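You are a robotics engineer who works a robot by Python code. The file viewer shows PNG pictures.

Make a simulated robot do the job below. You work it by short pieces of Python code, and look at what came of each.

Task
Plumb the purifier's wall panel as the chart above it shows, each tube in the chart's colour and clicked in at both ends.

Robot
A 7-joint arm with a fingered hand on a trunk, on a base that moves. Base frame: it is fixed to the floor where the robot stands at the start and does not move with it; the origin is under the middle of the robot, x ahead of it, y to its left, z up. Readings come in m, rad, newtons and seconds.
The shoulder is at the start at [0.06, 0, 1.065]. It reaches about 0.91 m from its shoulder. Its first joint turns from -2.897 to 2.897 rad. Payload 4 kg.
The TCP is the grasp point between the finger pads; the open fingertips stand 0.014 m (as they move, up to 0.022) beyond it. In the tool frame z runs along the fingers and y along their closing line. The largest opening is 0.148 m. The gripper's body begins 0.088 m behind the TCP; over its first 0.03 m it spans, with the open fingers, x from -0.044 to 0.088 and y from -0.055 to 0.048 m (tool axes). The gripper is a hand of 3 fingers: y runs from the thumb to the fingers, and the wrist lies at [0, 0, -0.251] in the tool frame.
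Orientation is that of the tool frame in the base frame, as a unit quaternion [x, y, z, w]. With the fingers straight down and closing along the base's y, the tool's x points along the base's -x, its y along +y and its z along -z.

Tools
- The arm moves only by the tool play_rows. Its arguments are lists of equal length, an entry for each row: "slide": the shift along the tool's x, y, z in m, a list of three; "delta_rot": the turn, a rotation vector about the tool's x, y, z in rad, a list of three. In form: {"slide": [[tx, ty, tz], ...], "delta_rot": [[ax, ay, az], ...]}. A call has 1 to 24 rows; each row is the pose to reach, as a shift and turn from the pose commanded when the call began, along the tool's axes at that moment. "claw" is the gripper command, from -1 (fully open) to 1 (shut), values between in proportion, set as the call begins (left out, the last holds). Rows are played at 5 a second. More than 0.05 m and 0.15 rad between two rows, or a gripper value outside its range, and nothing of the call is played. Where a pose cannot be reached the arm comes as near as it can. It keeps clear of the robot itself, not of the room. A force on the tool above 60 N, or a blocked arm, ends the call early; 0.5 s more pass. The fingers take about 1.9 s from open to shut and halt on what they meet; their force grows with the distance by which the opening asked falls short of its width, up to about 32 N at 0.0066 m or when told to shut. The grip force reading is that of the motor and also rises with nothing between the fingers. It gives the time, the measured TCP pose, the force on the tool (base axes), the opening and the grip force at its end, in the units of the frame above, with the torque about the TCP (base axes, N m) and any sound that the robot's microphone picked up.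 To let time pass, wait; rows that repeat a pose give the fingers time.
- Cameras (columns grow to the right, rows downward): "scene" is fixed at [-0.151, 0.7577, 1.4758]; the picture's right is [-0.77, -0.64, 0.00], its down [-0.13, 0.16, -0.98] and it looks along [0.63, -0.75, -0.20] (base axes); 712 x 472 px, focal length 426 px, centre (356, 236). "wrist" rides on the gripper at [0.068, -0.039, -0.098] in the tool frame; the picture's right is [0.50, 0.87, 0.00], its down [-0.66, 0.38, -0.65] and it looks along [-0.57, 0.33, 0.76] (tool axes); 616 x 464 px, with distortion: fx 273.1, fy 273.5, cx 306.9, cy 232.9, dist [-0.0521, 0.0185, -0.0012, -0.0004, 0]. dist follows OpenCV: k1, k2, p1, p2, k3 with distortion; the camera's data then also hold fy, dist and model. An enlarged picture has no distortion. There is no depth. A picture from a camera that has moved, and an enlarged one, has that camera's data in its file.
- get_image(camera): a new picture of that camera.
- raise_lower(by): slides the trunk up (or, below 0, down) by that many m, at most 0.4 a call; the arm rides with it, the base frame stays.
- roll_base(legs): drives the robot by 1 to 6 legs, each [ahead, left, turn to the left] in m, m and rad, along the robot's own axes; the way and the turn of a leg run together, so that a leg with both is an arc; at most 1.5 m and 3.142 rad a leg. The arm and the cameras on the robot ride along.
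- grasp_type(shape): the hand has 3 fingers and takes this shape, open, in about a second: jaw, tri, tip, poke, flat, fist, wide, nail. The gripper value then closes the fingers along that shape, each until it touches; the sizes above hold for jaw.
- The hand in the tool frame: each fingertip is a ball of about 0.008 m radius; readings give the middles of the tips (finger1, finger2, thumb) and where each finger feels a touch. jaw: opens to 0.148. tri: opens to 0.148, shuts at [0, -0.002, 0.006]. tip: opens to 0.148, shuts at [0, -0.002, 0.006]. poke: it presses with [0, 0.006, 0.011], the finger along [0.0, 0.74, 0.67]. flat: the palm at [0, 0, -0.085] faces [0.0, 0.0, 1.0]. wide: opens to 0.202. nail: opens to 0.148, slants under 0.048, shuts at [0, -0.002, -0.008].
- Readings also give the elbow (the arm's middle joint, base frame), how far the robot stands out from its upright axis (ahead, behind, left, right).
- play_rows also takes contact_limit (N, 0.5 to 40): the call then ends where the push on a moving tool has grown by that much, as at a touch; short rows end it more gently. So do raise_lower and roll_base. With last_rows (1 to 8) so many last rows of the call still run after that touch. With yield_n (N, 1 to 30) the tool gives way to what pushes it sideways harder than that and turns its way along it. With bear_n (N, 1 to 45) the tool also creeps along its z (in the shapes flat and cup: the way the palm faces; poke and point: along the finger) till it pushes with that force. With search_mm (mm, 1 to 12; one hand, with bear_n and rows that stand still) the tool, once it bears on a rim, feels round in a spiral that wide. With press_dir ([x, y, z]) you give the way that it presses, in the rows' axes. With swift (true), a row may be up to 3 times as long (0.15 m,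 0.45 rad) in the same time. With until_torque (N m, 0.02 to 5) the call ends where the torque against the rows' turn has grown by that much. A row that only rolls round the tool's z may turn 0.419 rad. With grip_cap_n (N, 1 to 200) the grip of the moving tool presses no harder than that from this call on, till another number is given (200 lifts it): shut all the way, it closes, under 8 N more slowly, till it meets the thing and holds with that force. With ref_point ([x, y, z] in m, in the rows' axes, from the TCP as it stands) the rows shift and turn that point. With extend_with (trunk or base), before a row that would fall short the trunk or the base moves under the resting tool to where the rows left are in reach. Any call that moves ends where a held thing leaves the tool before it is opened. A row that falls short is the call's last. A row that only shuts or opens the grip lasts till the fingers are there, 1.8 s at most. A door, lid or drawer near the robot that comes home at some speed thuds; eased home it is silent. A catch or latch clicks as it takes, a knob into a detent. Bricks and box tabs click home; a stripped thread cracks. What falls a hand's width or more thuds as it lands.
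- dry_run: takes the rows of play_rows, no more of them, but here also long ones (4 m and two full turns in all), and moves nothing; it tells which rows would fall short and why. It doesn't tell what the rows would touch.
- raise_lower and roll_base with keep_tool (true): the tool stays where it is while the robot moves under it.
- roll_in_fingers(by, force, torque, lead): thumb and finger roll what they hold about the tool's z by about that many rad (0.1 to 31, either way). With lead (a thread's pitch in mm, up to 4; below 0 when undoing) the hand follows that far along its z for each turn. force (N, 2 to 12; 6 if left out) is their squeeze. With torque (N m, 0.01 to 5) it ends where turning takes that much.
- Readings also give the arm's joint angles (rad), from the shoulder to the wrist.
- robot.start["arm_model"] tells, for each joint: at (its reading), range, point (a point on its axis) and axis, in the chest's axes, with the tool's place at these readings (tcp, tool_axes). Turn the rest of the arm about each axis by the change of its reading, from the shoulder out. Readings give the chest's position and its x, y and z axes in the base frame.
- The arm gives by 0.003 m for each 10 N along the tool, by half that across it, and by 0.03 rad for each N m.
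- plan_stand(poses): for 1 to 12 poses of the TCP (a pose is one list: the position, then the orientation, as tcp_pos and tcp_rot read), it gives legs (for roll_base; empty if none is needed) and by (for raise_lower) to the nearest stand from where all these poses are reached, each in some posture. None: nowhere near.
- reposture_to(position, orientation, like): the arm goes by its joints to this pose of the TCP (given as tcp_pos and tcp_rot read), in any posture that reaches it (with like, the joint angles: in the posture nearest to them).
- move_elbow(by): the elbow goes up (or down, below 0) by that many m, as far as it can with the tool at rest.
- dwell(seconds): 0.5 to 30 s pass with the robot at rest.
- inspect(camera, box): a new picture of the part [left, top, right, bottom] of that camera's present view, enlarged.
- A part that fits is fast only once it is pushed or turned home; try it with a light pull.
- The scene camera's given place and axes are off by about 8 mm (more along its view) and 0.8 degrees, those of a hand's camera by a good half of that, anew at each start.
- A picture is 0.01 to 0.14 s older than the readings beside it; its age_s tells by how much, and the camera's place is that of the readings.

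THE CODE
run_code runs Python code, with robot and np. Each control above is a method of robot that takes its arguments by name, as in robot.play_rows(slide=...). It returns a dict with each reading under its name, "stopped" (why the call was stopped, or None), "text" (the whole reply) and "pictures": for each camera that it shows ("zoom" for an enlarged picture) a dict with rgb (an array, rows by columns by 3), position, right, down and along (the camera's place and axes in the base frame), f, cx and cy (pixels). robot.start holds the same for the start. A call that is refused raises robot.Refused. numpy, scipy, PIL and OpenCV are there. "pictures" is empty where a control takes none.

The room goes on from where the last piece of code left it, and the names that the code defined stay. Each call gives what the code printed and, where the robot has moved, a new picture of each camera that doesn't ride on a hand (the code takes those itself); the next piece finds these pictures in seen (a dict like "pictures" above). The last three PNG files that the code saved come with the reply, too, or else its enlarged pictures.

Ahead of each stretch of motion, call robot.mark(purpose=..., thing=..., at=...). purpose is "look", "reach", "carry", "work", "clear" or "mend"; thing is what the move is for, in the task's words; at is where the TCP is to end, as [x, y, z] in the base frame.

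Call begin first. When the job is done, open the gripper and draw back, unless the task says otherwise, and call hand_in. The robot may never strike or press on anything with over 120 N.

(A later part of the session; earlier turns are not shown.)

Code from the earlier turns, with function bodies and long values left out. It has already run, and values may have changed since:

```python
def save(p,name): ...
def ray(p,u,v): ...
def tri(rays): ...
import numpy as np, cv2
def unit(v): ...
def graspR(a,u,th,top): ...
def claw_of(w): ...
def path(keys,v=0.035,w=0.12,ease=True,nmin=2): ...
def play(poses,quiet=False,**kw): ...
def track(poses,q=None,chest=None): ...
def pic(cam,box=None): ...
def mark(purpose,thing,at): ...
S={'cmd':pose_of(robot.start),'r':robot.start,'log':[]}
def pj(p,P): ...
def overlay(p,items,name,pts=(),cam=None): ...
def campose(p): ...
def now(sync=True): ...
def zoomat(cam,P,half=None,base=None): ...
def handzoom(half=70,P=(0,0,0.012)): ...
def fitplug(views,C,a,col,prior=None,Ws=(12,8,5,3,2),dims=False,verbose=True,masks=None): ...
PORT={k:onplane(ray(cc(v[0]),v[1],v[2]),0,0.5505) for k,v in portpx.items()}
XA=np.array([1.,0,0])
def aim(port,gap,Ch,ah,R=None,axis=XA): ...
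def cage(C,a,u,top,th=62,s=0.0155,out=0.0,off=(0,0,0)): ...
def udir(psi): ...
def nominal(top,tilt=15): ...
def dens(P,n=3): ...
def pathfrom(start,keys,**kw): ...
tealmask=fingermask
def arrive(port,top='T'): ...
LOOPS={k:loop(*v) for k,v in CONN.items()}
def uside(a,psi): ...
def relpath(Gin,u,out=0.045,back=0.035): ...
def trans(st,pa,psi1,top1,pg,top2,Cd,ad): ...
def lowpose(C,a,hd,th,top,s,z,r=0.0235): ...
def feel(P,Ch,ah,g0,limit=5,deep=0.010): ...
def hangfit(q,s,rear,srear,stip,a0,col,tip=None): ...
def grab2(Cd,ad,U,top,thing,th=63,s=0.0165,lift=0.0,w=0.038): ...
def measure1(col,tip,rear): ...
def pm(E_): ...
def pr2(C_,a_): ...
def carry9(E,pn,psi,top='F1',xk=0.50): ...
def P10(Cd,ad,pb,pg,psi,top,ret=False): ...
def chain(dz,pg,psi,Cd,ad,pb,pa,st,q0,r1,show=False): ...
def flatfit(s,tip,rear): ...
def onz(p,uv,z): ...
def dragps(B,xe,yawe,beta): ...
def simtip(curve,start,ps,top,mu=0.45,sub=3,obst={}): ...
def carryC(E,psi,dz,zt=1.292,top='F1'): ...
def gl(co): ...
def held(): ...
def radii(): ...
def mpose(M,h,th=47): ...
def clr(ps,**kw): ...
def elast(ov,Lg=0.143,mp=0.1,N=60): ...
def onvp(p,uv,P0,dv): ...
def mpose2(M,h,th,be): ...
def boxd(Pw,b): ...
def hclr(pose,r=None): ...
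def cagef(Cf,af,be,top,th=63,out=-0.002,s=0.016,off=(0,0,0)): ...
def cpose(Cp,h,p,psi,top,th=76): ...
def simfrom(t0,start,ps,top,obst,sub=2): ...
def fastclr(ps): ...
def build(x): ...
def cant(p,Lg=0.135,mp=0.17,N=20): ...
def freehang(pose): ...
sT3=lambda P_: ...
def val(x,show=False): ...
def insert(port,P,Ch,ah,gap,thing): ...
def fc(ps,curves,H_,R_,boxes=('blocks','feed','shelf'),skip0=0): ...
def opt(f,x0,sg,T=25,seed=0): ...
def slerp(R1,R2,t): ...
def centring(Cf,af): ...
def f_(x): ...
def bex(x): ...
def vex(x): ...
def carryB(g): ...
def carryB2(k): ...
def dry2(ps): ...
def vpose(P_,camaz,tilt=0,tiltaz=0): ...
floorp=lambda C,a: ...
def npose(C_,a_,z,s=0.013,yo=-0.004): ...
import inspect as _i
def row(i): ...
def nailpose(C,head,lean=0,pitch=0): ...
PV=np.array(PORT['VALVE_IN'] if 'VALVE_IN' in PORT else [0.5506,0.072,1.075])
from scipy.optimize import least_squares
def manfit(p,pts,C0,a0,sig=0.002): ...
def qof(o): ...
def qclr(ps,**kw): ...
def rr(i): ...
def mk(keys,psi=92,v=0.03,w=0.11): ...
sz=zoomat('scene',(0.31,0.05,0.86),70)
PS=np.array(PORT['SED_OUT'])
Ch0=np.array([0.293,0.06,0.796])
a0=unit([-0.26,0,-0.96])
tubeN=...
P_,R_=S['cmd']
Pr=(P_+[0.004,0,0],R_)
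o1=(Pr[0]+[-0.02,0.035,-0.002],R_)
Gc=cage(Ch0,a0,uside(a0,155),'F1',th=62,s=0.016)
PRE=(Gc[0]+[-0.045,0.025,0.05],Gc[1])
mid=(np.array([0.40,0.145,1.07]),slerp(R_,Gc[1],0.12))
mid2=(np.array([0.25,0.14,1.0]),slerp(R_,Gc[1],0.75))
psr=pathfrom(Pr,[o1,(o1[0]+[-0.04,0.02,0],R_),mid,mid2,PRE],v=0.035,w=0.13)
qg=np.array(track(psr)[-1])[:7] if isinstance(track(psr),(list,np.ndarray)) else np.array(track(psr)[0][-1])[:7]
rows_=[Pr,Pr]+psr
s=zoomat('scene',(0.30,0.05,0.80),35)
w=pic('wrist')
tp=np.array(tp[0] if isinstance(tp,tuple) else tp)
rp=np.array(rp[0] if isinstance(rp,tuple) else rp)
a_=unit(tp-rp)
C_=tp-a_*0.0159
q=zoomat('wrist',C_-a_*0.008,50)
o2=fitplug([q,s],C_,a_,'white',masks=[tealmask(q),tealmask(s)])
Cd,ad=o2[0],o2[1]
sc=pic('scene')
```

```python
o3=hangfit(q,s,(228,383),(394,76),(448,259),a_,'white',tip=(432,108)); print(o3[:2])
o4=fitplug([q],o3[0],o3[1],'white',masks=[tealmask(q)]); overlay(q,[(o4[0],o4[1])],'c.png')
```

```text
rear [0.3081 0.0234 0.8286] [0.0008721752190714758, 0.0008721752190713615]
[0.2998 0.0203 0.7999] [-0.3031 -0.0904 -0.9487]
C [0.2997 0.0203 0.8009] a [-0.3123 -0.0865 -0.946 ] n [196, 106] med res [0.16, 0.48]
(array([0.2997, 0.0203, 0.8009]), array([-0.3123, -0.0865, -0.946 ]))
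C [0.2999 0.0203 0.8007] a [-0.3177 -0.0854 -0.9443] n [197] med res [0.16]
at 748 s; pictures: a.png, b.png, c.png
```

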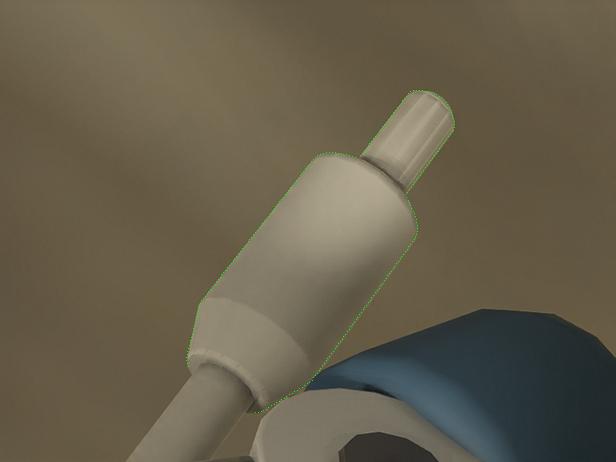

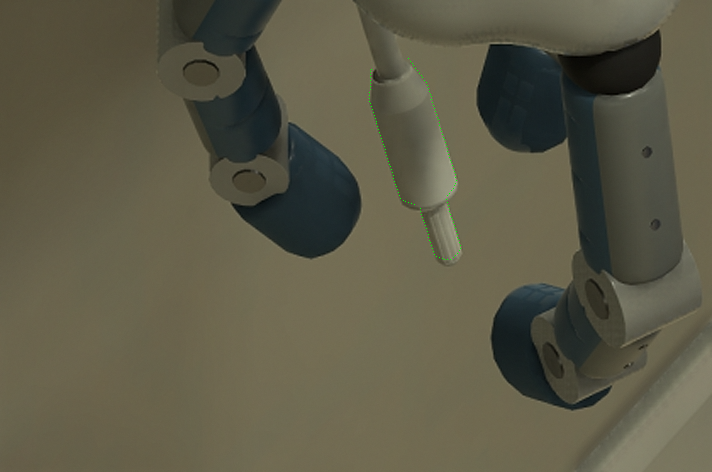

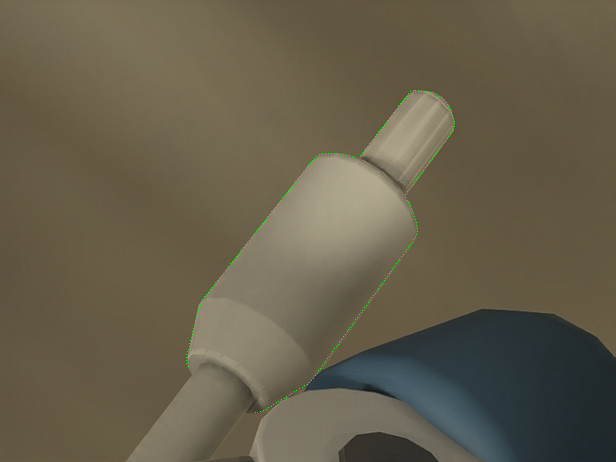

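```python
Cd=np.array([0.2998,0.0203,0.8008]); ad=unit([-0.315,-0.086,-0.945])
tubeN=np.array([(0.52,0.072,1.075),(0.46,0.068,1.067),(0.41,0.06,1.04),(0.37,0.047,0.99),(0.339,0.034,0.925),(0.322,0.027,0.87),Cd-ad*0.0296,Cd+ad*0.016])
from scipy.optimize import minimize
def loop2(A,dA,B,dB,x0=None,n=18,Lf=0.352,Lg=0.16):
    h=Lf/n
    if x0 is None:
        t=np.linspace(0,1,n+1)[:,None]; k=0.35
        x0=(2*t**3-3*t**2+1)*A+(t**3-2*t**2+t)*dA*k+(-2*t**3+3*t**2)*B+(t**3-t**2)*dB*k
    def res(x):
        X=np.vstack([A,x.reshape(-1,3),B]); e=np.diff(X,axis=0); l=np.linalg.norm(e,axis=1); T=np.vstack([dA,e/l[:,None],dB])
        b=np.diff(T,axis=0); b[0]*=2**.5; b[-1]*=2**.5
        pen=np.where((X[:,0]>0.34)&(X[:,2]<0.924),np.minimum(0.924-X[:,2],X[:,0]-0.34),0)
        return np.r_[b.ravel()/h**.5,(l-h)*8000,np.sqrt(2*h/Lg**3*(X[:,2]-0.5)),pen*1500]
    o=least_squares(res,x0[1:-1].ravel(),max_nfev=60); return np.vstack([A,o.x.reshape(-1,3),B])
A0=PV-XA*0.0296
for pg in (150,160,170):
    Gc=cage(Cd,ad,uside(ad,pg),'F1',th=62,s=0.016,out=-0.002); U=uside(ad,pg)
    psa=path([(Gc[0]+U*0.04-Gc[1][:,2]*0.02,Gc[1]),(Gc[0]+U*0.015-Gc[1][:,2]*0.008,Gc[1]),Gc],v=0.016)
    print(pg,np.round(Gc[0],3),np.round(Gc[1][:,2],2),end=' '); clr(psa,r=0.026,show=0.03,extra={'Wb':tubeN})
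Gc=cage(Cd,ad,uside(ad,160),'F1',th=62,s=0.016,out=-0.002)
qg=track(psa); qg=np.array(qg[-1] if not isinstance(qg,tuple) else qg[0][-1])[:7]
Chn,ahn=nominal('F1',11)
def carry2(Gc,psi):
    G=aim(PS,0.026,Chn,ahn,graspR(XA,udir(psi),79,'F1'))
    return pathfrom(Gc,[(np.array([0.265,0.07,0.85]),slerp(Gc[1],G[1],0.15)),(np.array([0.27,0.18,0.97]),slerp(Gc[1],G[1],0.5)),(np.array([0.37,0.205,1.07]),slerp(Gc[1],G[1],0.88)),(G[0]+[-0.045,0.004,0.002],G[1]),G],v=0.03,w=0.125)
for psi in (55,):
    ps=carry2(Gc,psi); clr(ps,r=0.012,q=qg,show=0.05); X=None
    for i in range(0,len(ps),2):
        P_,R_=ps[i] if i<len(ps)-2 else ps[-1]; a_=R_@ahn; C_=P_+R_@Chn
        X=loop2(A0,-XA,C_-a_*0.0296,a_,X)
        Xt=(X-P_)@R_; j=np.argmin(np.abs(Xt[8:,2]+0.10))+8
        T=np.diff(X,axis=0); T/=np.linalg.norm(T,axis=1)[:,None]; kap=np.linalg.norm(np.diff(T,axis=0),axis=1)/(0.352/18)
        dWc=np.min(np.linalg.norm(dens(LOOPS['Wc'])[:,None]-X[None],axis=2))
        print(i,np.round(C_,2),np.round(a_,2),'tube at palm',np.round(Xt[j]*1000),'az %.0f'%np.degrees(np.arctan2(Xt[j,1],Xt[j,0])),'Rmin %.3f'%(1/kap.max()),'Wc %.3f'%dWc,'xmin %.2f'%X[:,0].min())
```

```text
150 [0.306 0.022 0.82 ] [ 0.09 -0.36 -0.93] n 8 q end [-1.44  0.07 -0.99  2.04 -0.34  1.17 -0.94] err 0.0001 lim 0.50@j4 |q6|min 1.17 dq 0.06 | shelf -2@7 palm, Wb 9@7 F1
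160 [0.306 0.022 0.82 ] [ 0.12 -0.29 -0.95] n 8 q end [-1.5  -0.03 -1.04  2.08 -0.39  1.12 -1.05] err 0.0000 lim 0.48@j4 |q6|min 1.12 dq 0.06 | shelf 5@7 F2, Wb 9@7 F1
170 [0.306 0.022 0.82 ] [ 0.15 -0.21 -0.97] n 8 q end [-1.59 -0.15 -1.1   2.12 -0.44  1.09 -1.16] err 0.0000 lim 0.43@j4 |q6|min 1.09 dq 0.07 | shelf 11@7 F2, Wb 9@7 F1
n 23 q end [-0.97  0.04 -0.23  1.88 -1.7   0.9   2.01] err 0.0000 lim 0.38@j4 |q6|min 0.90 dq 0.21 | shelf 9@0 F2, blocks 46@22 F1
0 [0.3  0.03 0.81] [-0.02 -0.18 -0.98] tube at palm [-43. -11. -97.] az -165 Rmin 0.122 Wc 0.046 xmin 0.30
2 [0.28 0.06 0.83] [ 0.1  -0.03 -0.99] tube at palm [ -69.   -6. -102.] az -175 Rmin 0.114 Wc 0.046 xmin 0.28
4 [0.27 0.1  0.86] [ 0.23  0.09 -0.97] tube at palm [-96.   3. -99.] az 178 Rmin 0.090 Wc 0.046 xmin 0.27
6 [0.28 0.13 0.89] [ 0.38  0.19 -0.91] tube at palm [-104.    9.  -83.] az 175 Rmin 0.076 Wc 0.046 xmin 0.26
8 [0.28 0.16 0.93] [ 0.52  0.26 -0.81] tube at palm [-90.   7. -70.] az 175 Rmin 0.067 Wc 0.044 xmin 0.26
10 [0.3  0.18 0.96] [ 0.66  0.3  -0.69] tube at palm [-73.   3. -64.] az 178 Rmin 0.062 Wc 0.042 xmin 0.26
12 [0.32 0.19 0.99] [ 0.78  0.29 -0.55] tube at palm [-74.  -1. -61.] az -179 Rmin 0.061 Wc 0.038 xmin 0.27
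14 [0.35 0.2  1.02] [ 0.88  0.25 -0.39] tube at palm [-74.  -8. -61.] az -174 Rmin 0.061 Wc 0.034 xmin 0.29
16 [0.38 0.2  1.05] [ 0.96  0.18 -0.23] tube at palm [-70. -17. -65.] az -167 Rmin 0.062 Wc 0.033 xmin 0.30
18 [0.43 0.19 1.07] [ 0.99  0.08 -0.09] tube at palm [-60. -22. -77.] az -160 Rmin 0.058 Wc 0.033 xmin 0.32
20 [0.48 0.16 1.08] [ 1.    0.01 -0.01] tube at palm [ -58.  -26. -102.] az -156 Rmin 0.050 Wc 0.031 xmin 0.34
22 [0.51 0.16 1.08] [ 1. -0. -0.] tube at palm [ -27.  -22. -100.] az -142 Rmin 0.047 Wc 0.031 xmin 0.36
at 748 s; pictures: none, as the robot has not moved
```

```python
pg=168; U=uside(ad,pg)
Gc=cage(Cd,ad,U,'F1',th=62,s=0.016,out=-0.002)
psa=path([(Gc[0]+U*0.045-Gc[1][:,2]*0.02,Gc[1]),(Gc[0]+U*0.016-Gc[1][:,2]*0.008,Gc[1]),Gc],v=0.015)
c=clr(psa,r=0.025,show=0.03,extra={'Wb':tubeN})
if c['err']<0.001 and c.get('Wb',99)>4 and c.get('shelf',99)>5 and dry2(psa):
    mark('reach','second plug of the last white tube',Gc[0])
    play(psa,claw=claw_of(0.035))
    o=centring(Cd,ad)
```

```text
n 9 q end [-1.57 -0.12 -1.09  2.11 -0.43  1.1  -1.14] err 0.0000 lim 0.44@j4 |q6|min 1.10 dq 0.06 | shelf 10@8 palm, Wb 9@8 F1
    every row is in reach
t 750.6 stop None | p [0.3063 0.0218 0.8199] dcmd mm [ 0.4 -0.4 -0.3] deg [0.21 0.2  0.1 ] | F [-0.5, 0.9, 0.4] M [-0.03, -0.05, -0.02] | w 0.0341 gf 0.1 | q [-1.585, -0.126, -1.101, 2.112, -0.431, 1.098, -1.143]
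    {"joints allow a turn about the tool's z of": [4.189, -2.618]}
cam-pose [0.3061 0.0214 0.82  ] vs cmd mm [ 0.2 -0.7 -0.2] deg [0.23 0.04 0.05] vs read [-0.2 -0.4  0.1] tips [[0.0216, 0.013, 0.0062], [-0.0227, 0.0123, 0.0058], [-0.001, -0.0251, 0.0057]]
C [0.3003 0.0195 0.8004] a [-0.3088 -0.086  -0.9472] n [47] med res [0.54]
plug at the fingertip plane (tool xy mm) [2.  1.1] s 14.6 axis [0.401 0.23  0.887]
at 751 s; pictures: scene, a.png
```

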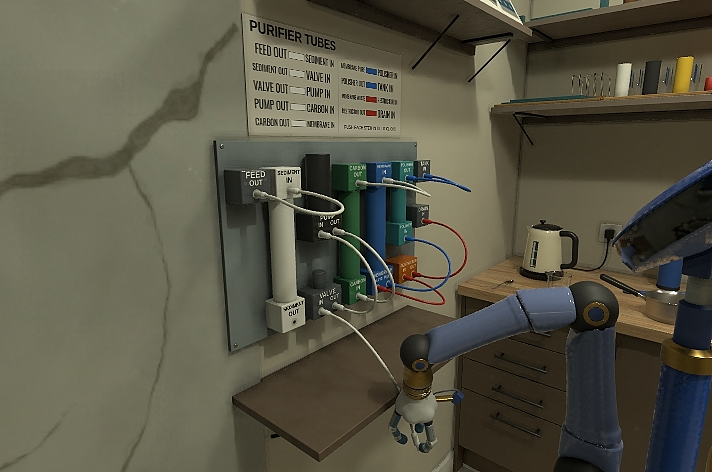

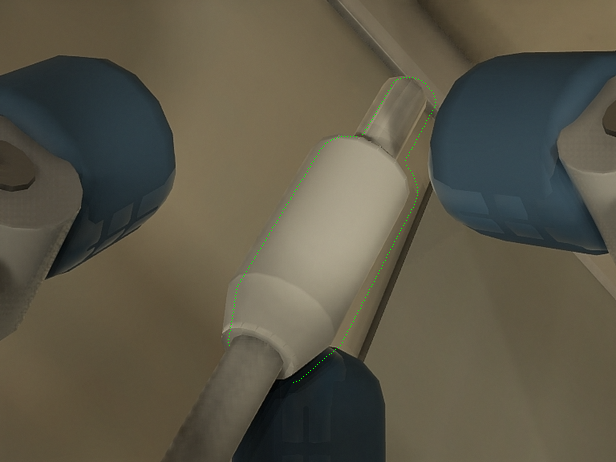

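```python
hz=handzoom(); Pc,Rc_=campose(hz)
C1,a1,fun=manfit(hz,[(0.0159,(404,92)),(-0.0296,(255,352))],o[0],o[1],sig=0.0005)
o5=fitplug([hz],C1,o[1]*0.5+a1*0.5,'white',masks=[tealmask(hz)],Ws=(8,5,3,2)); overlay(hz,[(o5[0],o5[1])],'a.png')
Ct=Rc_.T@(o5[0]-Pc); at=Rc_.T@o5[1]; s_=(Ct[2]-0.0055)/at[2]; print(np.round((Ct-at*s_)*1000,1),s_,at)
```

```text
C [0.3018 0.0191 0.7996] a [-0.2962 -0.079  -0.9519] n [128] med res [0.3]
[-2.7 -3.   5.5] 0.017205543125364823 [0.3959 0.23   0.889 ]
at 751 s; pictures: a.png
```

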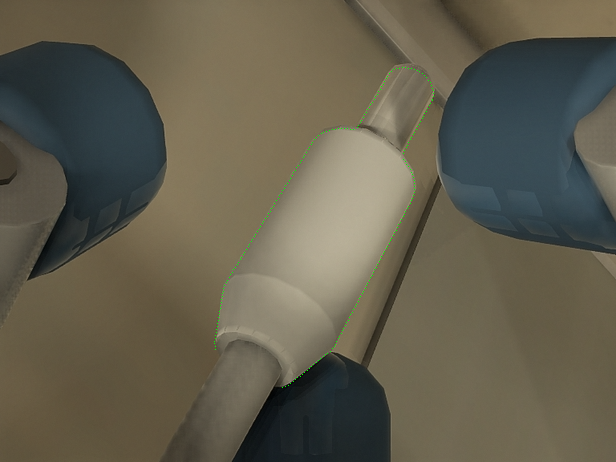

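```python
print('raw' in hz)
Pc,Rc_=campose(hz['raw']); print(Pc)
for C_,a_ in (o[:2],o5[:2]):
    Ct=Rc_.T@(C_-Pc); at=Rc_.T@a_; s_=(Ct[2]-0.0055)/at[2]; print(np.round((Ct-at*s_)*1000,1),round(s_*1000,1),at)
print(Rc_.T@(np.array(hz['position'])-Pc))
```

```text
True
[0.3061 0.0214 0.82  ]
[2.  1.1 5.5] 14.6 [0.401  0.2303 0.8866]
[0.4 0.3 5.5] 15.7 [0.3875 0.2351 0.8914]
[ 0.0716 -0.0362 -0.0986]
at 751 s; pictures: none, as the robot has not moved
```

```python
P_,R_=S['cmd']; Gc1=(P_+R_@np.array([-0.0019,0.0012,0.0]),R_)
ps=carry2(Gc1,55); c=clr(ps,r=0.012,show=0.04)
mark('reach','second plug of the last white tube',Gc1[0])
play([Gc1]*5,claw=1,grip_cap_n=8)
print(radii())
hz=handzoom(); save(hz,'a.png')
```

```text
n 23 q end [-0.82  0.04 -0.08  1.88 -1.7   0.9   2.  ] err 0.0000 lim 0.35@j4 |q6|min 0.88 dq 0.20 | shelf 12@0 F2
t 752.1 stop None | p [0.3076 0.024  0.8204] dcmd mm [-0.1  1.   0.6] deg [ 0.18 -0.52  0.02] | F [-2.6, -1.5, 0.2] M [0.13, -0.31, 0.01] | w 0.0106 gf 7.8 | q [-1.585, -0.122, -1.103, 2.112, -0.429, 1.087, -1.141]
    {'mean force': [-3.0, -1.6, 0.6], 'touch': [[0.003, 0.0012, 0.0069], [-0.0076, 0.0041, 0.0052], [-0.0023, -0.009, 0.0052]], "joints allow a turn about the tool's z of": [4.189, -2.618]}
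[ 8.8 13.4 11.9]
at 752 s; pictures: scene, a.png
```

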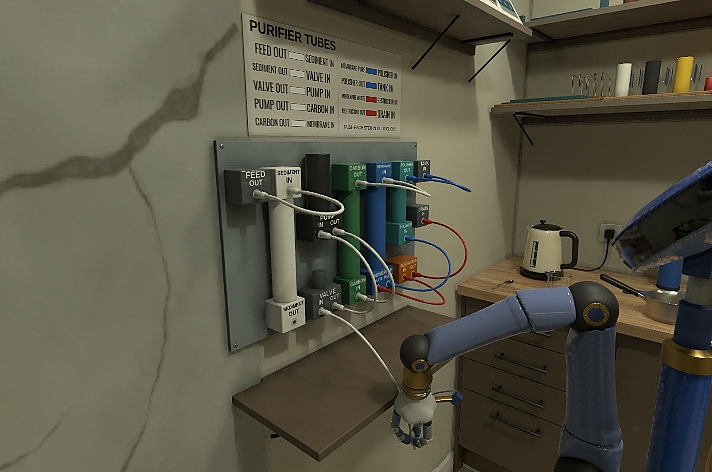

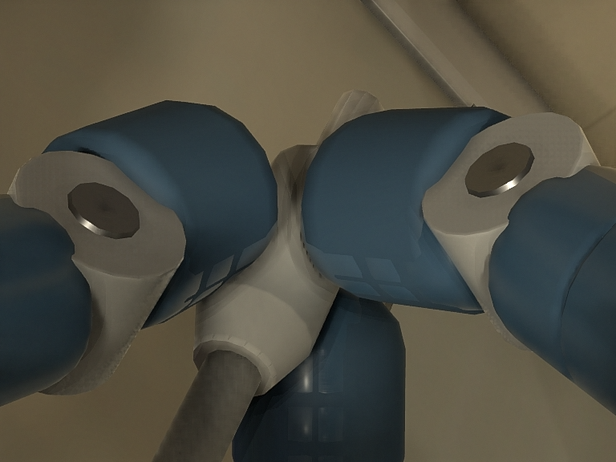

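```python
Gc2=cage(Cd,ad,U,'F1',th=56.5,s=0.016,out=-0.002)
print(Gc2[0]-Gc1[0])
psa=path([Gc2],v=0.005,w=0.035,nmin=3)+[Gc2]
c=clr(psa,r=0.022,show=0.04)
mark('mend','second plug of the last white tube',Gc2[0])
play(psa,claw=claw_of(0.030))
o=centring(Cd,ad)
```

```text
[-0.0022 -0.0008  0.0002]
n 4 q end [-1.56 -0.2  -0.99  2.18 -0.59  1.07 -0.98] err 0.0000 lim 0.38@j4 |q6|min 1.07 dq 0.06 | shelf 11@0 F2
t 753.5 stop None | p [0.3042 0.0242 0.8183] dcmd mm [-1.3  1.9 -1.8] deg [ 0.13 -0.04  0.3 ] | F [-0.3, 0.4, 0.3] M [0.0, 0.03, 0.03] | w 0.0295 gf 0.0 | q [-1.555, -0.197, -0.986, 2.183, -0.586, 1.07, -0.979]
    {"joints allow a turn about the tool's z of": [4.014, -2.618]}
cam-pose [0.3042 0.0243 0.8193] vs cmd mm [-1.2  2.  -0.7] deg [ 0.19 -0.08  0.28] vs read [0.  0.1 1. ] tips [[0.019, 0.0111, 0.0057], [-0.0188, 0.0118, 0.0051], [0.0001, -0.0231, 0.0053]]
C [0.2996 0.0204 0.8007] a [-0.3114 -0.0911 -0.9459] n [17] med res [0.47]
plug at the fingertip plane (tool xy mm) [ 1.8 -0.8] s 14.2 axis [0.478 0.269 0.836]
at 754 s; pictures: scene, a.png
```

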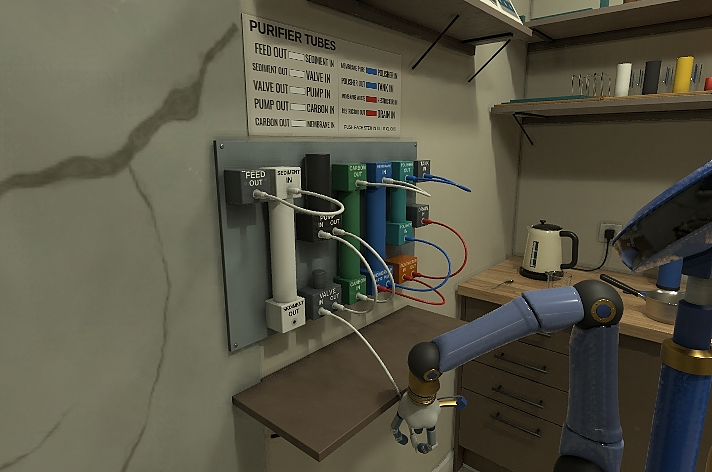

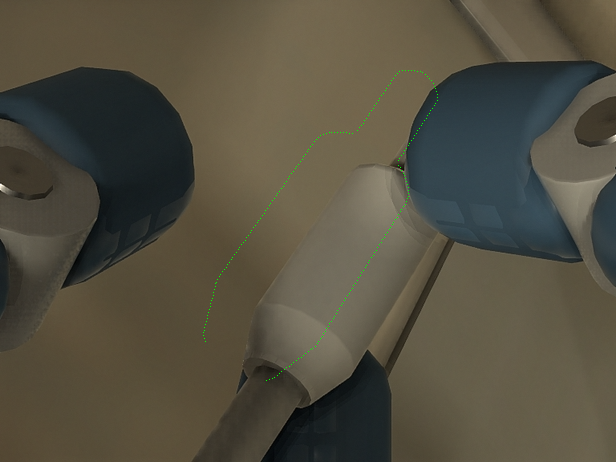

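```python
hz=handzoom(); s=zoomat('scene',Cd,30); save(hz,'a.png'); save(s,'b.png')
```

```text
at 754 s; pictures: a.png, b.png
```

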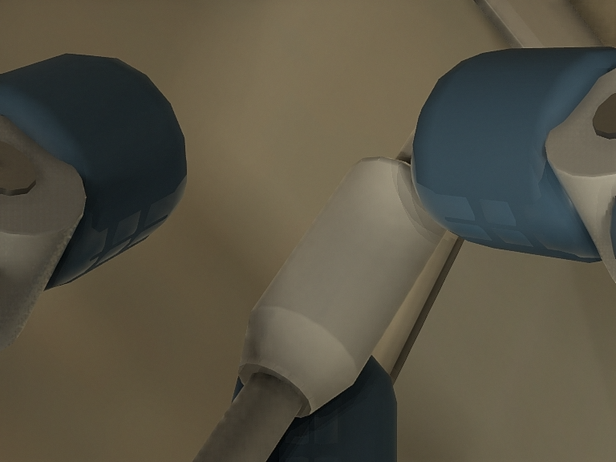

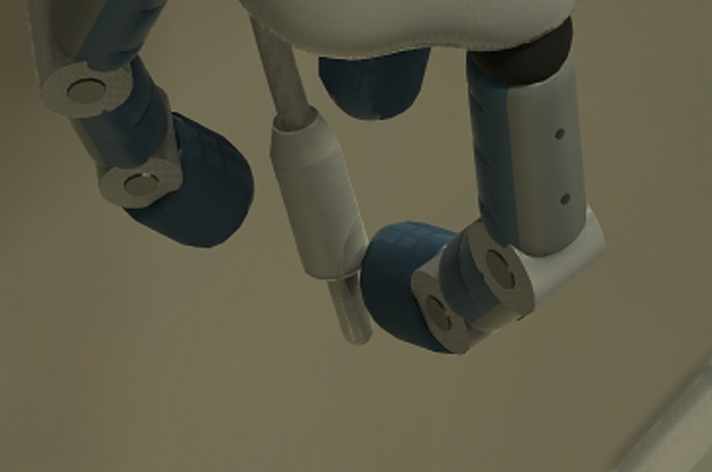

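```python
o3=hangfit(hz,s,(274,390),(296,123),(359,339),ad,'white')
o5=fitplug([hz],o3[0],o3[1],'white',masks=[tealmask(hz)],Ws=(8,5,3,2)); overlay(hz,[(o5[0],o5[1])],'c.png')
Pc,Rc_=campose(hz['raw']); print(Pc)
for C_,a_ in (o3[:2],o5[:2]):
    Ct=Rc_.T@(C_-Pc); at=Rc_.T@a_; s_=(Ct[2]-0.0055)/at[2]; print(np.round((Ct-at*s_)*1000,1),round(s_*1000,1),at)
    for tp in np.array(hz['tips']):
        d=tp-Ct; print('   ',round(-(d@at)*1000,1),round(np.linalg.norm(d-at*(d@at))*1000,1))
```

```text
rear [0.3092 0.0288 0.8269] [0.00030227280704666254, 0.00030227280704658816]
[0.3    0.0271 0.7989] [-0.3151 -0.0605 -0.9471]
C [0.3003 0.0265 0.7994] a [-0.3019 -0.073  -0.9505] n [125, 139] med res [0.82, 0.68]
C [0.3004 0.0264 0.8001] a [-0.2339 -0.0556 -0.9707] n [124] med res [0.16]
[0.3042 0.0243 0.8193]
[-0.1  5.   5.5] 14.0 [0.4648 0.2854 0.8382]
    3.2 16.9
    21.1 18.6
    22.1 26.9
[1.1 4.9 5.5] 12.8 [0.399  0.2922 0.8691]
    3.7 16.6
    19.1 20.1
    21.6 26.6
at 754 s; pictures: a.png, b.png, c.png
```

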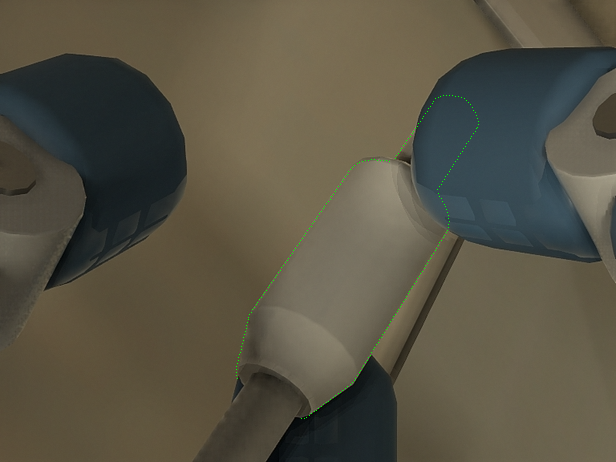

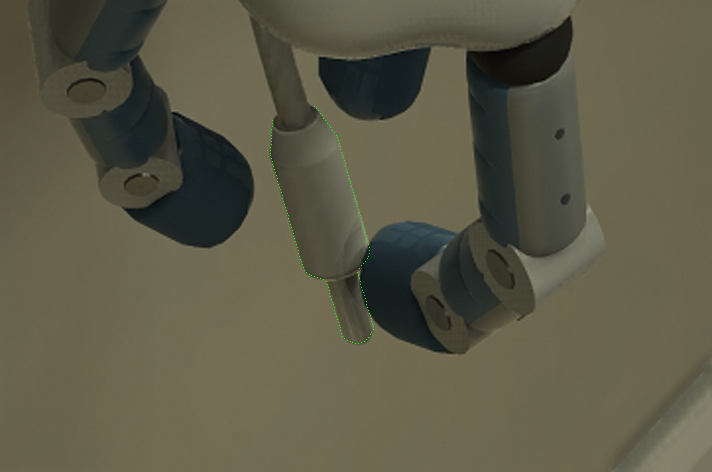

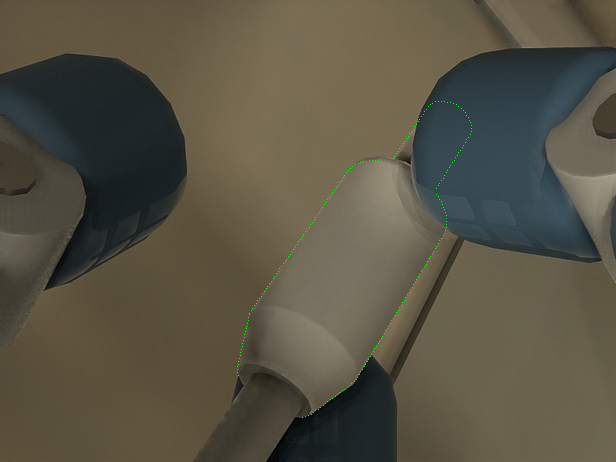

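```python
Cd2=np.array([0.3003,0.0265,0.7997]); ad2=unit([-0.285,-0.068,-0.956])
P_,R_=S['cmd']; Gc3=(P_+R_@np.array([-0.0034,0.0053,-0.0021]),R_)
mark('mend','second plug of the last white tube',Gc3[0])
play(path([Gc3],v=0.004,nmin=2))
o=centring(Cd2,ad2)
```

```text
t 754.4 stop None | p [0.3071 0.0295 0.819 ] dcmd mm [ 1.4 -1.2 -1.3] deg [-0.05  0.02 -0.09] | F [0.2, 0.5, 0.6] M [0.01, 0.0, 0.06] | w 0.0306 gf 0.0 | q [-1.564, -0.173, -0.991, 2.169, -0.565, 1.065, -0.986]
    {"joints allow a turn about the tool's z of": [4.014, -2.618]}
cam-pose [0.3062 0.0301 0.8201] vs cmd mm [ 0.5 -0.6 -0.2] deg [ 0.04 -0.04 -0.1 ] vs read [-0.9  0.6  1.1] tips [[0.019, 0.0111, 0.0057], [-0.0188, 0.0118, 0.0051], [0.0001, -0.0231, 0.0053]]
C [0.3003 0.0267 0.8   ] a [-0.2769 -0.0623 -0.9589] n [124] med res [0.27]
plug at the fingertip plane (tool xy mm) [ 3.4 -0.2] s 15.1 axis [0.44  0.291 0.849]
at 754 s; pictures: scene, a.png
```

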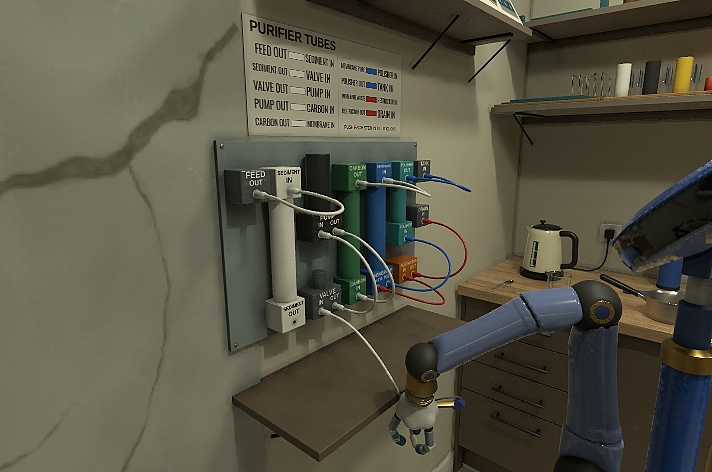

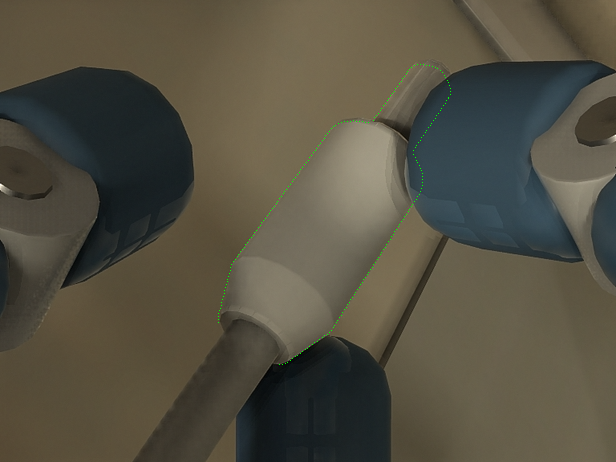

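```python
P_,R_=S['cmd']; Gc4=(P_+R_@np.array([0.0,0.0003,-0.0006]),R_)
ps=carry2(Gc4,55); c=clr(ps,r=0.012,show=0.04); ok=len(ps)<=24 and c['err']<0.001 and dry2(ps)
mark('reach','second plug of the last white tube',Gc4[0])
play([Gc4]*4,claw=1,grip_cap_n=8)
rd=radii(); print(rd)
hz=handzoom(); save(hz,'c.png')
if ok and rd[1]-rd[0]<1.5 and rd.min()>8.5 and rd.max()<15.5:
    mark('carry','white tube to SEDIMENT OUT',ps[-1][0])
    play(ps,claw=1,grip_cap_n=16)
    print(radii())
    q,s,P=arrive(PS,'F1'); print(P)
```

```text
n 23 q end [-0.91  0.04 -0.17  1.88 -1.7   0.9   2.  ] err 0.0000 lim 0.31@j4 |q6|min 0.90 dq 0.17 | shelf 20@0 F2
    every row is in reach
t 756.1 stop None | p [0.3062 0.0309 0.819 ] dcmd mm [ 0.2  0.4 -1.6] deg [-0.09  0.06  0.01] | F [1.3, 0.5, 0.0] M [0.01, 0.03, -0.01] | w 0.012 gf 5.8 | q [-1.564, -0.175, -0.988, 2.169, -0.565, 1.068, -0.984]
    {'mean force': [0.2, 0.03, -0.1], 'touch': [[0.0064, 0.0022, 0.0075], [-0.0068, 0.0028, 0.0048], [0.0, -0.008, 0.004]], "joints allow a turn about the tool's z of": [4.014, -2.618]}
[10.2 12.8 13.8]
at 756 s; pictures: scene, c.png
```

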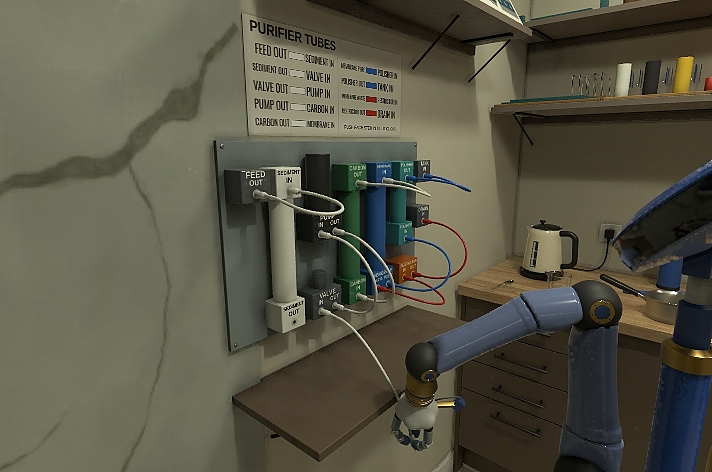

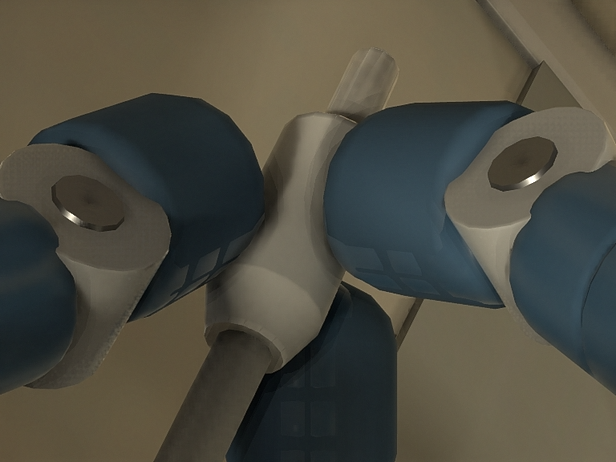

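```python
mark('carry','white tube to SEDIMENT OUT',ps[-1][0])
play(ps,claw=1,grip_cap_n=15)
print(radii())
q,s,P=arrive(PS,'F1'); print(P)
```

```text
t 761.3 stop None | p [0.4887 0.1569 1.0733] dcmd mm [-0.1 -2.  -2.6] deg [-0.28  0.09 -0.23] | F [-0.5, 1.1, -0.3] M [0.02, -0.01, -0.02] | w 0.0121 gf 11.0 | q [-0.878, 0.037, -0.136, 1.883, -1.703, 0.904, 2.004]
    {'touch': [[0.0052, 0.0008, 0.0058], [-0.0073, 0.0012, 0.0043], [-0.0003, -0.0087, 0.0052]], "joints allow a turn about the tool's z of": [0.873, -4.887]}
[ 9.6 12.4 13.8]
cam-pose [0.4887 0.1589 1.0743] vs cmd mm [-0.2  0.1 -1.7] deg [-0.19  0.14 -0.31] vs read [-0.  2.  1.] tips [[0.008, 0.0053, 0.0053], [-0.0117, 0.0042, 0.0051], [-0.0004, -0.0138, 0.0056]]
port [0.5497 0.1605 1.0748] R [9.45   3.6571] n [72, 72] res 0.24
   vs table mm [-1.   2.4 -0.6]
[0.5497 0.1605 1.0748]
at 761 s; pictures: scene, a.png, b.png
```

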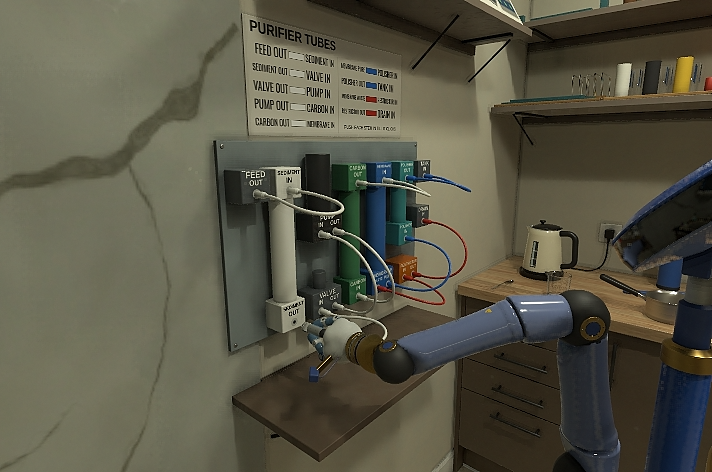

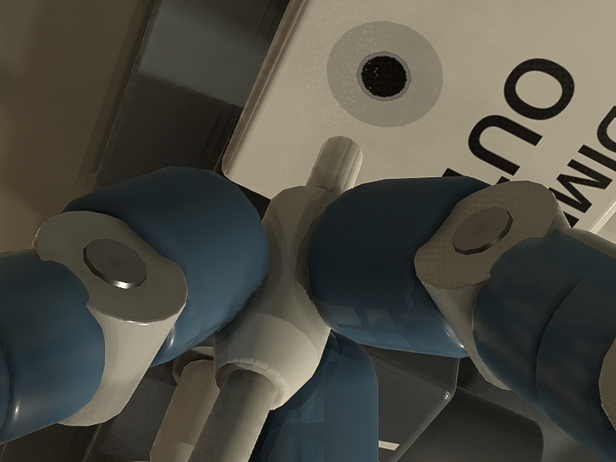

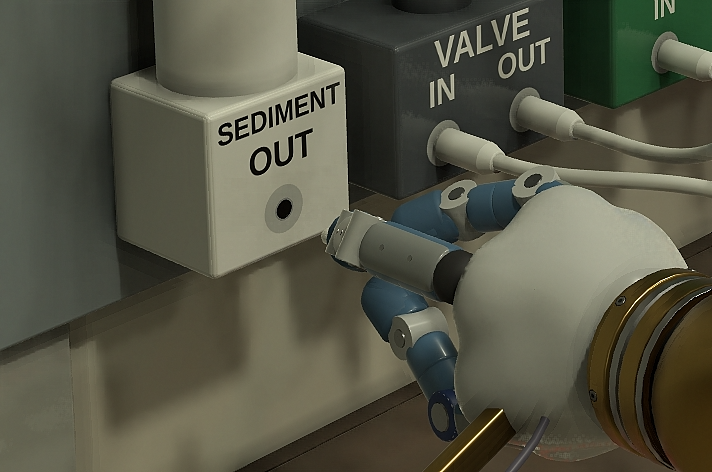

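```python
m=measure1('white',(342,152),(250,386)); print(m)
```

```text
pts res [ 0.2  0.1  0.5  0.2  0.8  0.2 -1.   0.6  0.3]
   tilt from z 17.8 toward az 24 | s [14.7 20.5 19.2] dist [12.4 11.9 10.9] tip [0.0076 0.0013 0.0381]
C [ 0.0034 -0.0008  0.0221] a [0.3069 0.1146 0.9448] n [57] med res [0.24]
   tilt from z 19.1 toward az 20 | s [13.7 20.1 18.2] dist [12.3 11.8 11.1] tip [0.0083 0.001  0.0371]
   outline vs points: tip mm [ 0.7 -0.3 -1. ] deg 1.8
tip-port mm [-22.8   0.2  -3. ] axis deg (left,up) [7.3 1.9]
(array([0.5497, 0.1605, 1.0748]), array([ 0.0033, -0.0008,  0.0224]), array([0.2975, 0.1179, 0.9474]), np.float64(0.02283648159127316))
at 761 s; pictures: a.png
```

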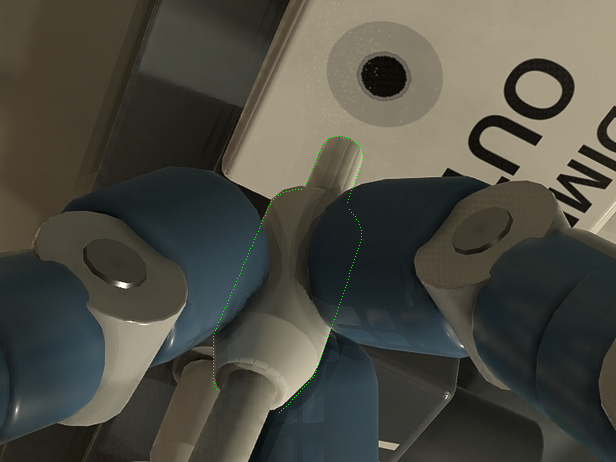

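```python
P,Ch,ah,gap=m
Pc,Rc_=campose(q['raw']); Cw=Pc+Rc_@Ch; aw=Rc_@ah; tipw=Cw+aw*0.0159
d=unit(P-np.array(q['position'])); print(d,tipw)
for t in (0,0.001,0.002,0.003,0.004):
    pp=np.array(pj(s,P+d*t)).ravel()[:2]; tt=np.array(pj(s,tipw)).ravel()[:2]; print(t,np.round(pp,1),np.round(tt-pp,1))
s2=zoomat('scene',(tipw+P)/2,14); 
overlay(s2,[(Cw,aw)],'b.png'); print(np.array(pj(s2,P)).ravel(),np.array(pj(s2,P+d*0.002)).ravel(),np.array(pj(s2,tipw)).ravel())
```

```text
[ 0.8552 -0.5052  0.1155] [0.5269 0.1607 1.0718]
0 [280.8 212.9] [40.2 23.6]
0.001 [280.4 211.7] [40.7 24.9]
0.002 [279.9 210.4] [41.2 26.2]
0.003 [279.4 209.1] [41.7 27.5]
0.004 [278.9 207.8] [42.2 28.8]
[306.8783 206.197 ] [304.237  199.3256] [414.5513 269.4837]
at 761 s; pictures: b.png
```

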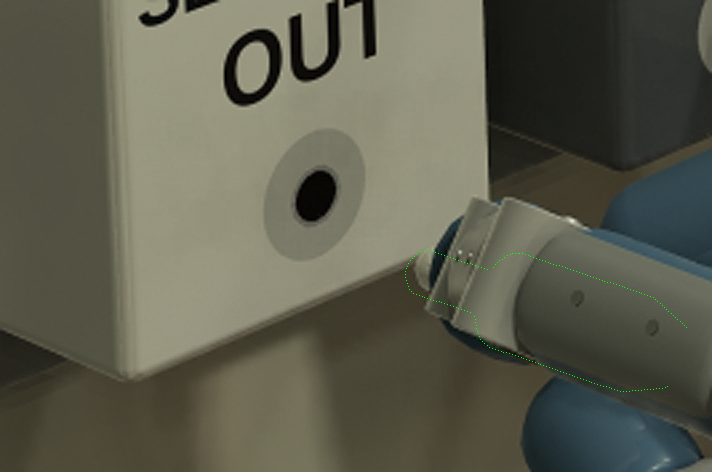

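```python
P2=P+d*0.0023; gap2=gap+0.0023*d[0]
G1=aim(P2,0.003,Ch,ah); G2=aim(P2,-0.016,Ch,ah)
c=clr([G1,G2],r=0.012,show=0.04); print(G2[1][:,2])
if c.get('Wc',99)>=5 and c['err']<0.001:
    print(insert(PS,P2,Ch,ah,gap2,'white tube at SEDIMENT OUT'))
```

```text
n 2 q end [-0.85  0.21 -0.15  1.63 -1.55  0.98  1.87] err 0.0001 lim 0.88@j4 |q6|min 0.98 dq 0.05 | blocks 4@1 F1
[ 0.9474 -0.2859 -0.1438]
t 764.4 stop stopped in row 13: the force on the tool changed by as much as was asked; the commanded pose now lies on the row's line, as far along as the tool got | p [0.5194 0.1645 1.0788] dcmd mm [0. 0. 0.] deg [0. 0. 0.] | F [-1.3, -0.4, 0.1] M [-0.02, -0.01, -0.1] | w 0.013 gf 14.5 | q [-0.864, 0.185, -0.134, 1.665, -1.559, 0.998, 1.878]
    {'touch': [[0.0045, 0.0, 0.0064], [-0.0071, 0.0013, 0.0043], [0.0, -0.0091, 0.0037]], "joints allow a turn about the tool's z of": [1.047, -4.887], 'stopped in row 13': "the force on the tool changed by as much as was asked; the commanded pose now lies on the row's line, as far along as the tool got"}
cam-pose [0.5189 0.1646 1.0785] vs cmd mm [-0.5  0.1 -0.3] deg [0.14 0.1  0.03] vs read [-0.5  0.1 -0.3] tips [[0.0075, 0.0038, 0.0048], [-0.011, 0.0052, 0.0038], [-0.0004, -0.0138, 0.0056]]
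tip-port mm [ 5.2  2.2 -0.2] axis deg (left,up) [0.1 0.3]
   radii [ 8.4 12.2 13.8]
t 767.1 stop stopped in row 10: the force on the tool changed by as much as was asked; the commanded pose now lies on the row's line, as far along as the tool got | p [0.5239 0.1634 1.0793] dcmd mm [0. 0. 0.] deg [0. 0. 0.] | F [-7.7, -0.4, -0.6] M [-0.02, 0.07, -0.09] | w 0.0142 gf 21.6 | q [-0.855, 0.199, -0.134, 1.644, -1.552, 0.988, 1.869]
    {'touch': [[0.0024, 0.0004, 0.0051], [-0.0072, 0.003, 0.0031], [0.0005, -0.0093, 0.0039]], "joints allow a turn about the tool's z of": [1.047, -4.887], 'stopped in row 10': "the force on the tool changed by as much as was asked; the commanded pose now lies on the row's line, as far along as the tool got"}
cam-pose [0.5251 0.1638 1.0798] vs cmd mm [1.2 0.4 0.5] deg [ 0.02  0.03 -0.09] vs read [1.2 0.4 0.5] tips [[0.0068, 0.0047, 0.0033], [-0.011, 0.0052, 0.0038], [-0.0004, -0.0138, 0.0056]]
tip-port mm [13.4  0.2  1.4] axis deg (left,up) [0.  0.2]
NO SNAP
False
at 767 s; pictures: scene, a.png, b.png
```

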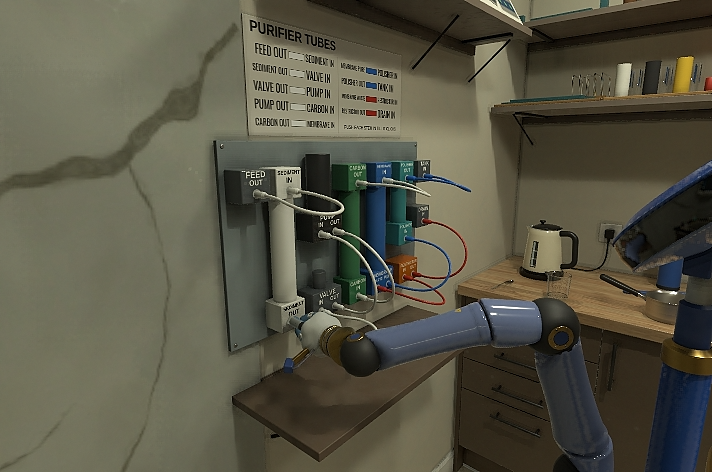

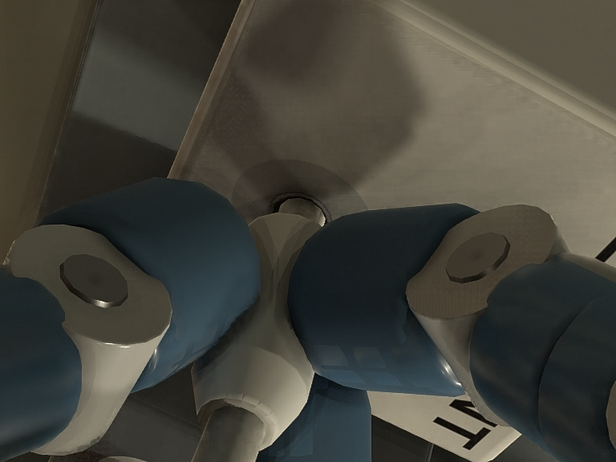

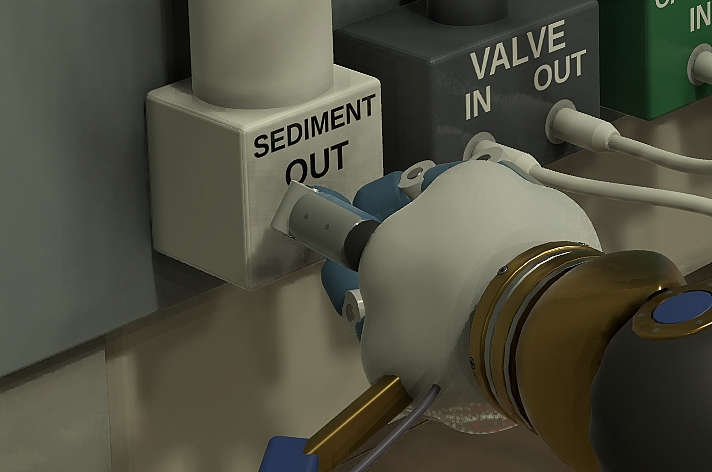

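```python
print(S['r']['text'][:700])
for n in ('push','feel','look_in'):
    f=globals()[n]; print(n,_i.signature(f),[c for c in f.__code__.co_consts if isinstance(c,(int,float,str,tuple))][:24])
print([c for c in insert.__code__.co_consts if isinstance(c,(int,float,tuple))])
hz=handzoom(80); 
Pc,Rc_=campose(hz['raw'])
o5=fitplug([hz],P2-XA*0.005,XA,'white',masks=[tealmask(hz)],Ws=(14,8,5,3,2)); print(P2)
overlay(hz,[(o5[0],o5[1])],'a.png'); overlay(hz,[(P2-XA*0.005,XA)],'b.png')
```

```text
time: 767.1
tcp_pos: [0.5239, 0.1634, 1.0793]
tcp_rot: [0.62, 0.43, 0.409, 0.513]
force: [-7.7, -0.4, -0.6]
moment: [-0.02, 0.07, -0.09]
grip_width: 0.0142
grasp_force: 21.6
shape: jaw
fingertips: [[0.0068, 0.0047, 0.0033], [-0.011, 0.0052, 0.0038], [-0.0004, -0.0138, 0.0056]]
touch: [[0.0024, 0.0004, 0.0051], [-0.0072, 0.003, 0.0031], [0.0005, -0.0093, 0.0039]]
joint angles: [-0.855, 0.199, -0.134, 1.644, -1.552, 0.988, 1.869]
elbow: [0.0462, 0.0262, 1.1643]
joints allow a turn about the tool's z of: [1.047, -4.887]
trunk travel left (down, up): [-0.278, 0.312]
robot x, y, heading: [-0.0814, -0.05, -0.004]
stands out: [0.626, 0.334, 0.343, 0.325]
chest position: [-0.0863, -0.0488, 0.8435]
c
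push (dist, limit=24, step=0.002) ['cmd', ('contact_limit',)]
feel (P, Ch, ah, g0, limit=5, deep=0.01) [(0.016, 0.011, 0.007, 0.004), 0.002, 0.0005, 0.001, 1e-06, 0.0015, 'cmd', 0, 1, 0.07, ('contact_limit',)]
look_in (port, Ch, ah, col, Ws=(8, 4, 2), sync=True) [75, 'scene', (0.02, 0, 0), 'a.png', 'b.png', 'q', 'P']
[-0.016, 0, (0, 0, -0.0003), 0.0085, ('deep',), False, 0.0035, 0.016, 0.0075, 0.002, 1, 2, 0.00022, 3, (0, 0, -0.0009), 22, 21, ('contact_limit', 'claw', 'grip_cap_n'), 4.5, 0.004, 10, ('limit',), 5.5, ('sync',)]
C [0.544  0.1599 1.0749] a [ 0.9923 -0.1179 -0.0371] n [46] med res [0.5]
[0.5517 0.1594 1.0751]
at 767 s; pictures: a.png, b.png
```

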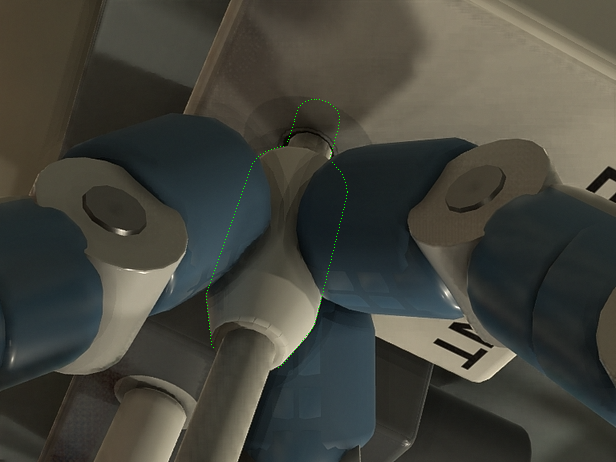

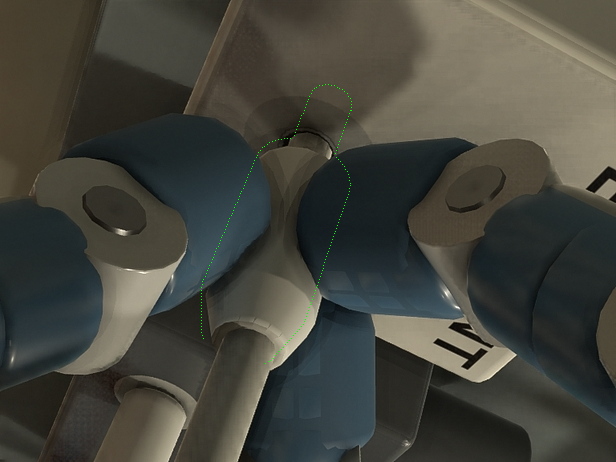

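```python
from PIL import Image
def circ(Pc_,R,a=XA,n=120):
    e1=unit(np.cross(a,[0,0,1.])); e2=np.cross(a,e1); t=np.linspace(0,2*np.pi,n)[:,None]
    return Pc_+R*(np.cos(t)*e1+np.sin(t)*e2)
def draw(p,sets,name,gain=1.0,scale=1.6):
    im=np.clip((p['rgb']/255.)**0.7*255*gain,0,255).astype(np.uint8)
    im=np.array(Image.fromarray(im).resize((int(im.shape[1]*scale),int(im.shape[0]*scale)),Image.BICUBIC))
    for X,col in sets:
        for x in X:
            u,v=np.array(pj(p,x)).ravel()[:2]; u=int(round((u+0.5)*scale-0.5)); v=int(round((v+0.5)*scale-0.5))
            if 0<=u<im.shape[1] and 0<=v<im.shape[0]: im[v,u]=col
    Image.fromarray(im).save(name)
hz=zoomat('wrist',P2-XA*0.017,52)
Cq,aq=o5[0],o5[1]
draw(hz,[],'a.png',gain=1.2)
draw(hz,[(circ(P2,0.00945),(255,0,0)),(circ(P2,0.00365),(255,0,0)),(circ(Cq,0.00671,aq),(0,255,0)),(circ(Cq-aq*0.0235,0.00671,aq),(0,255,0)),(circ(Cq-aq*0.0296,0.00463,aq),(0,255,0))],'b.png',gain=1.2)
print(hz['position'],hz['f'])
```

```text
[0.4487 0.264  1.0625] 1610.7
at 767 s; pictures: a.png, b.png
```

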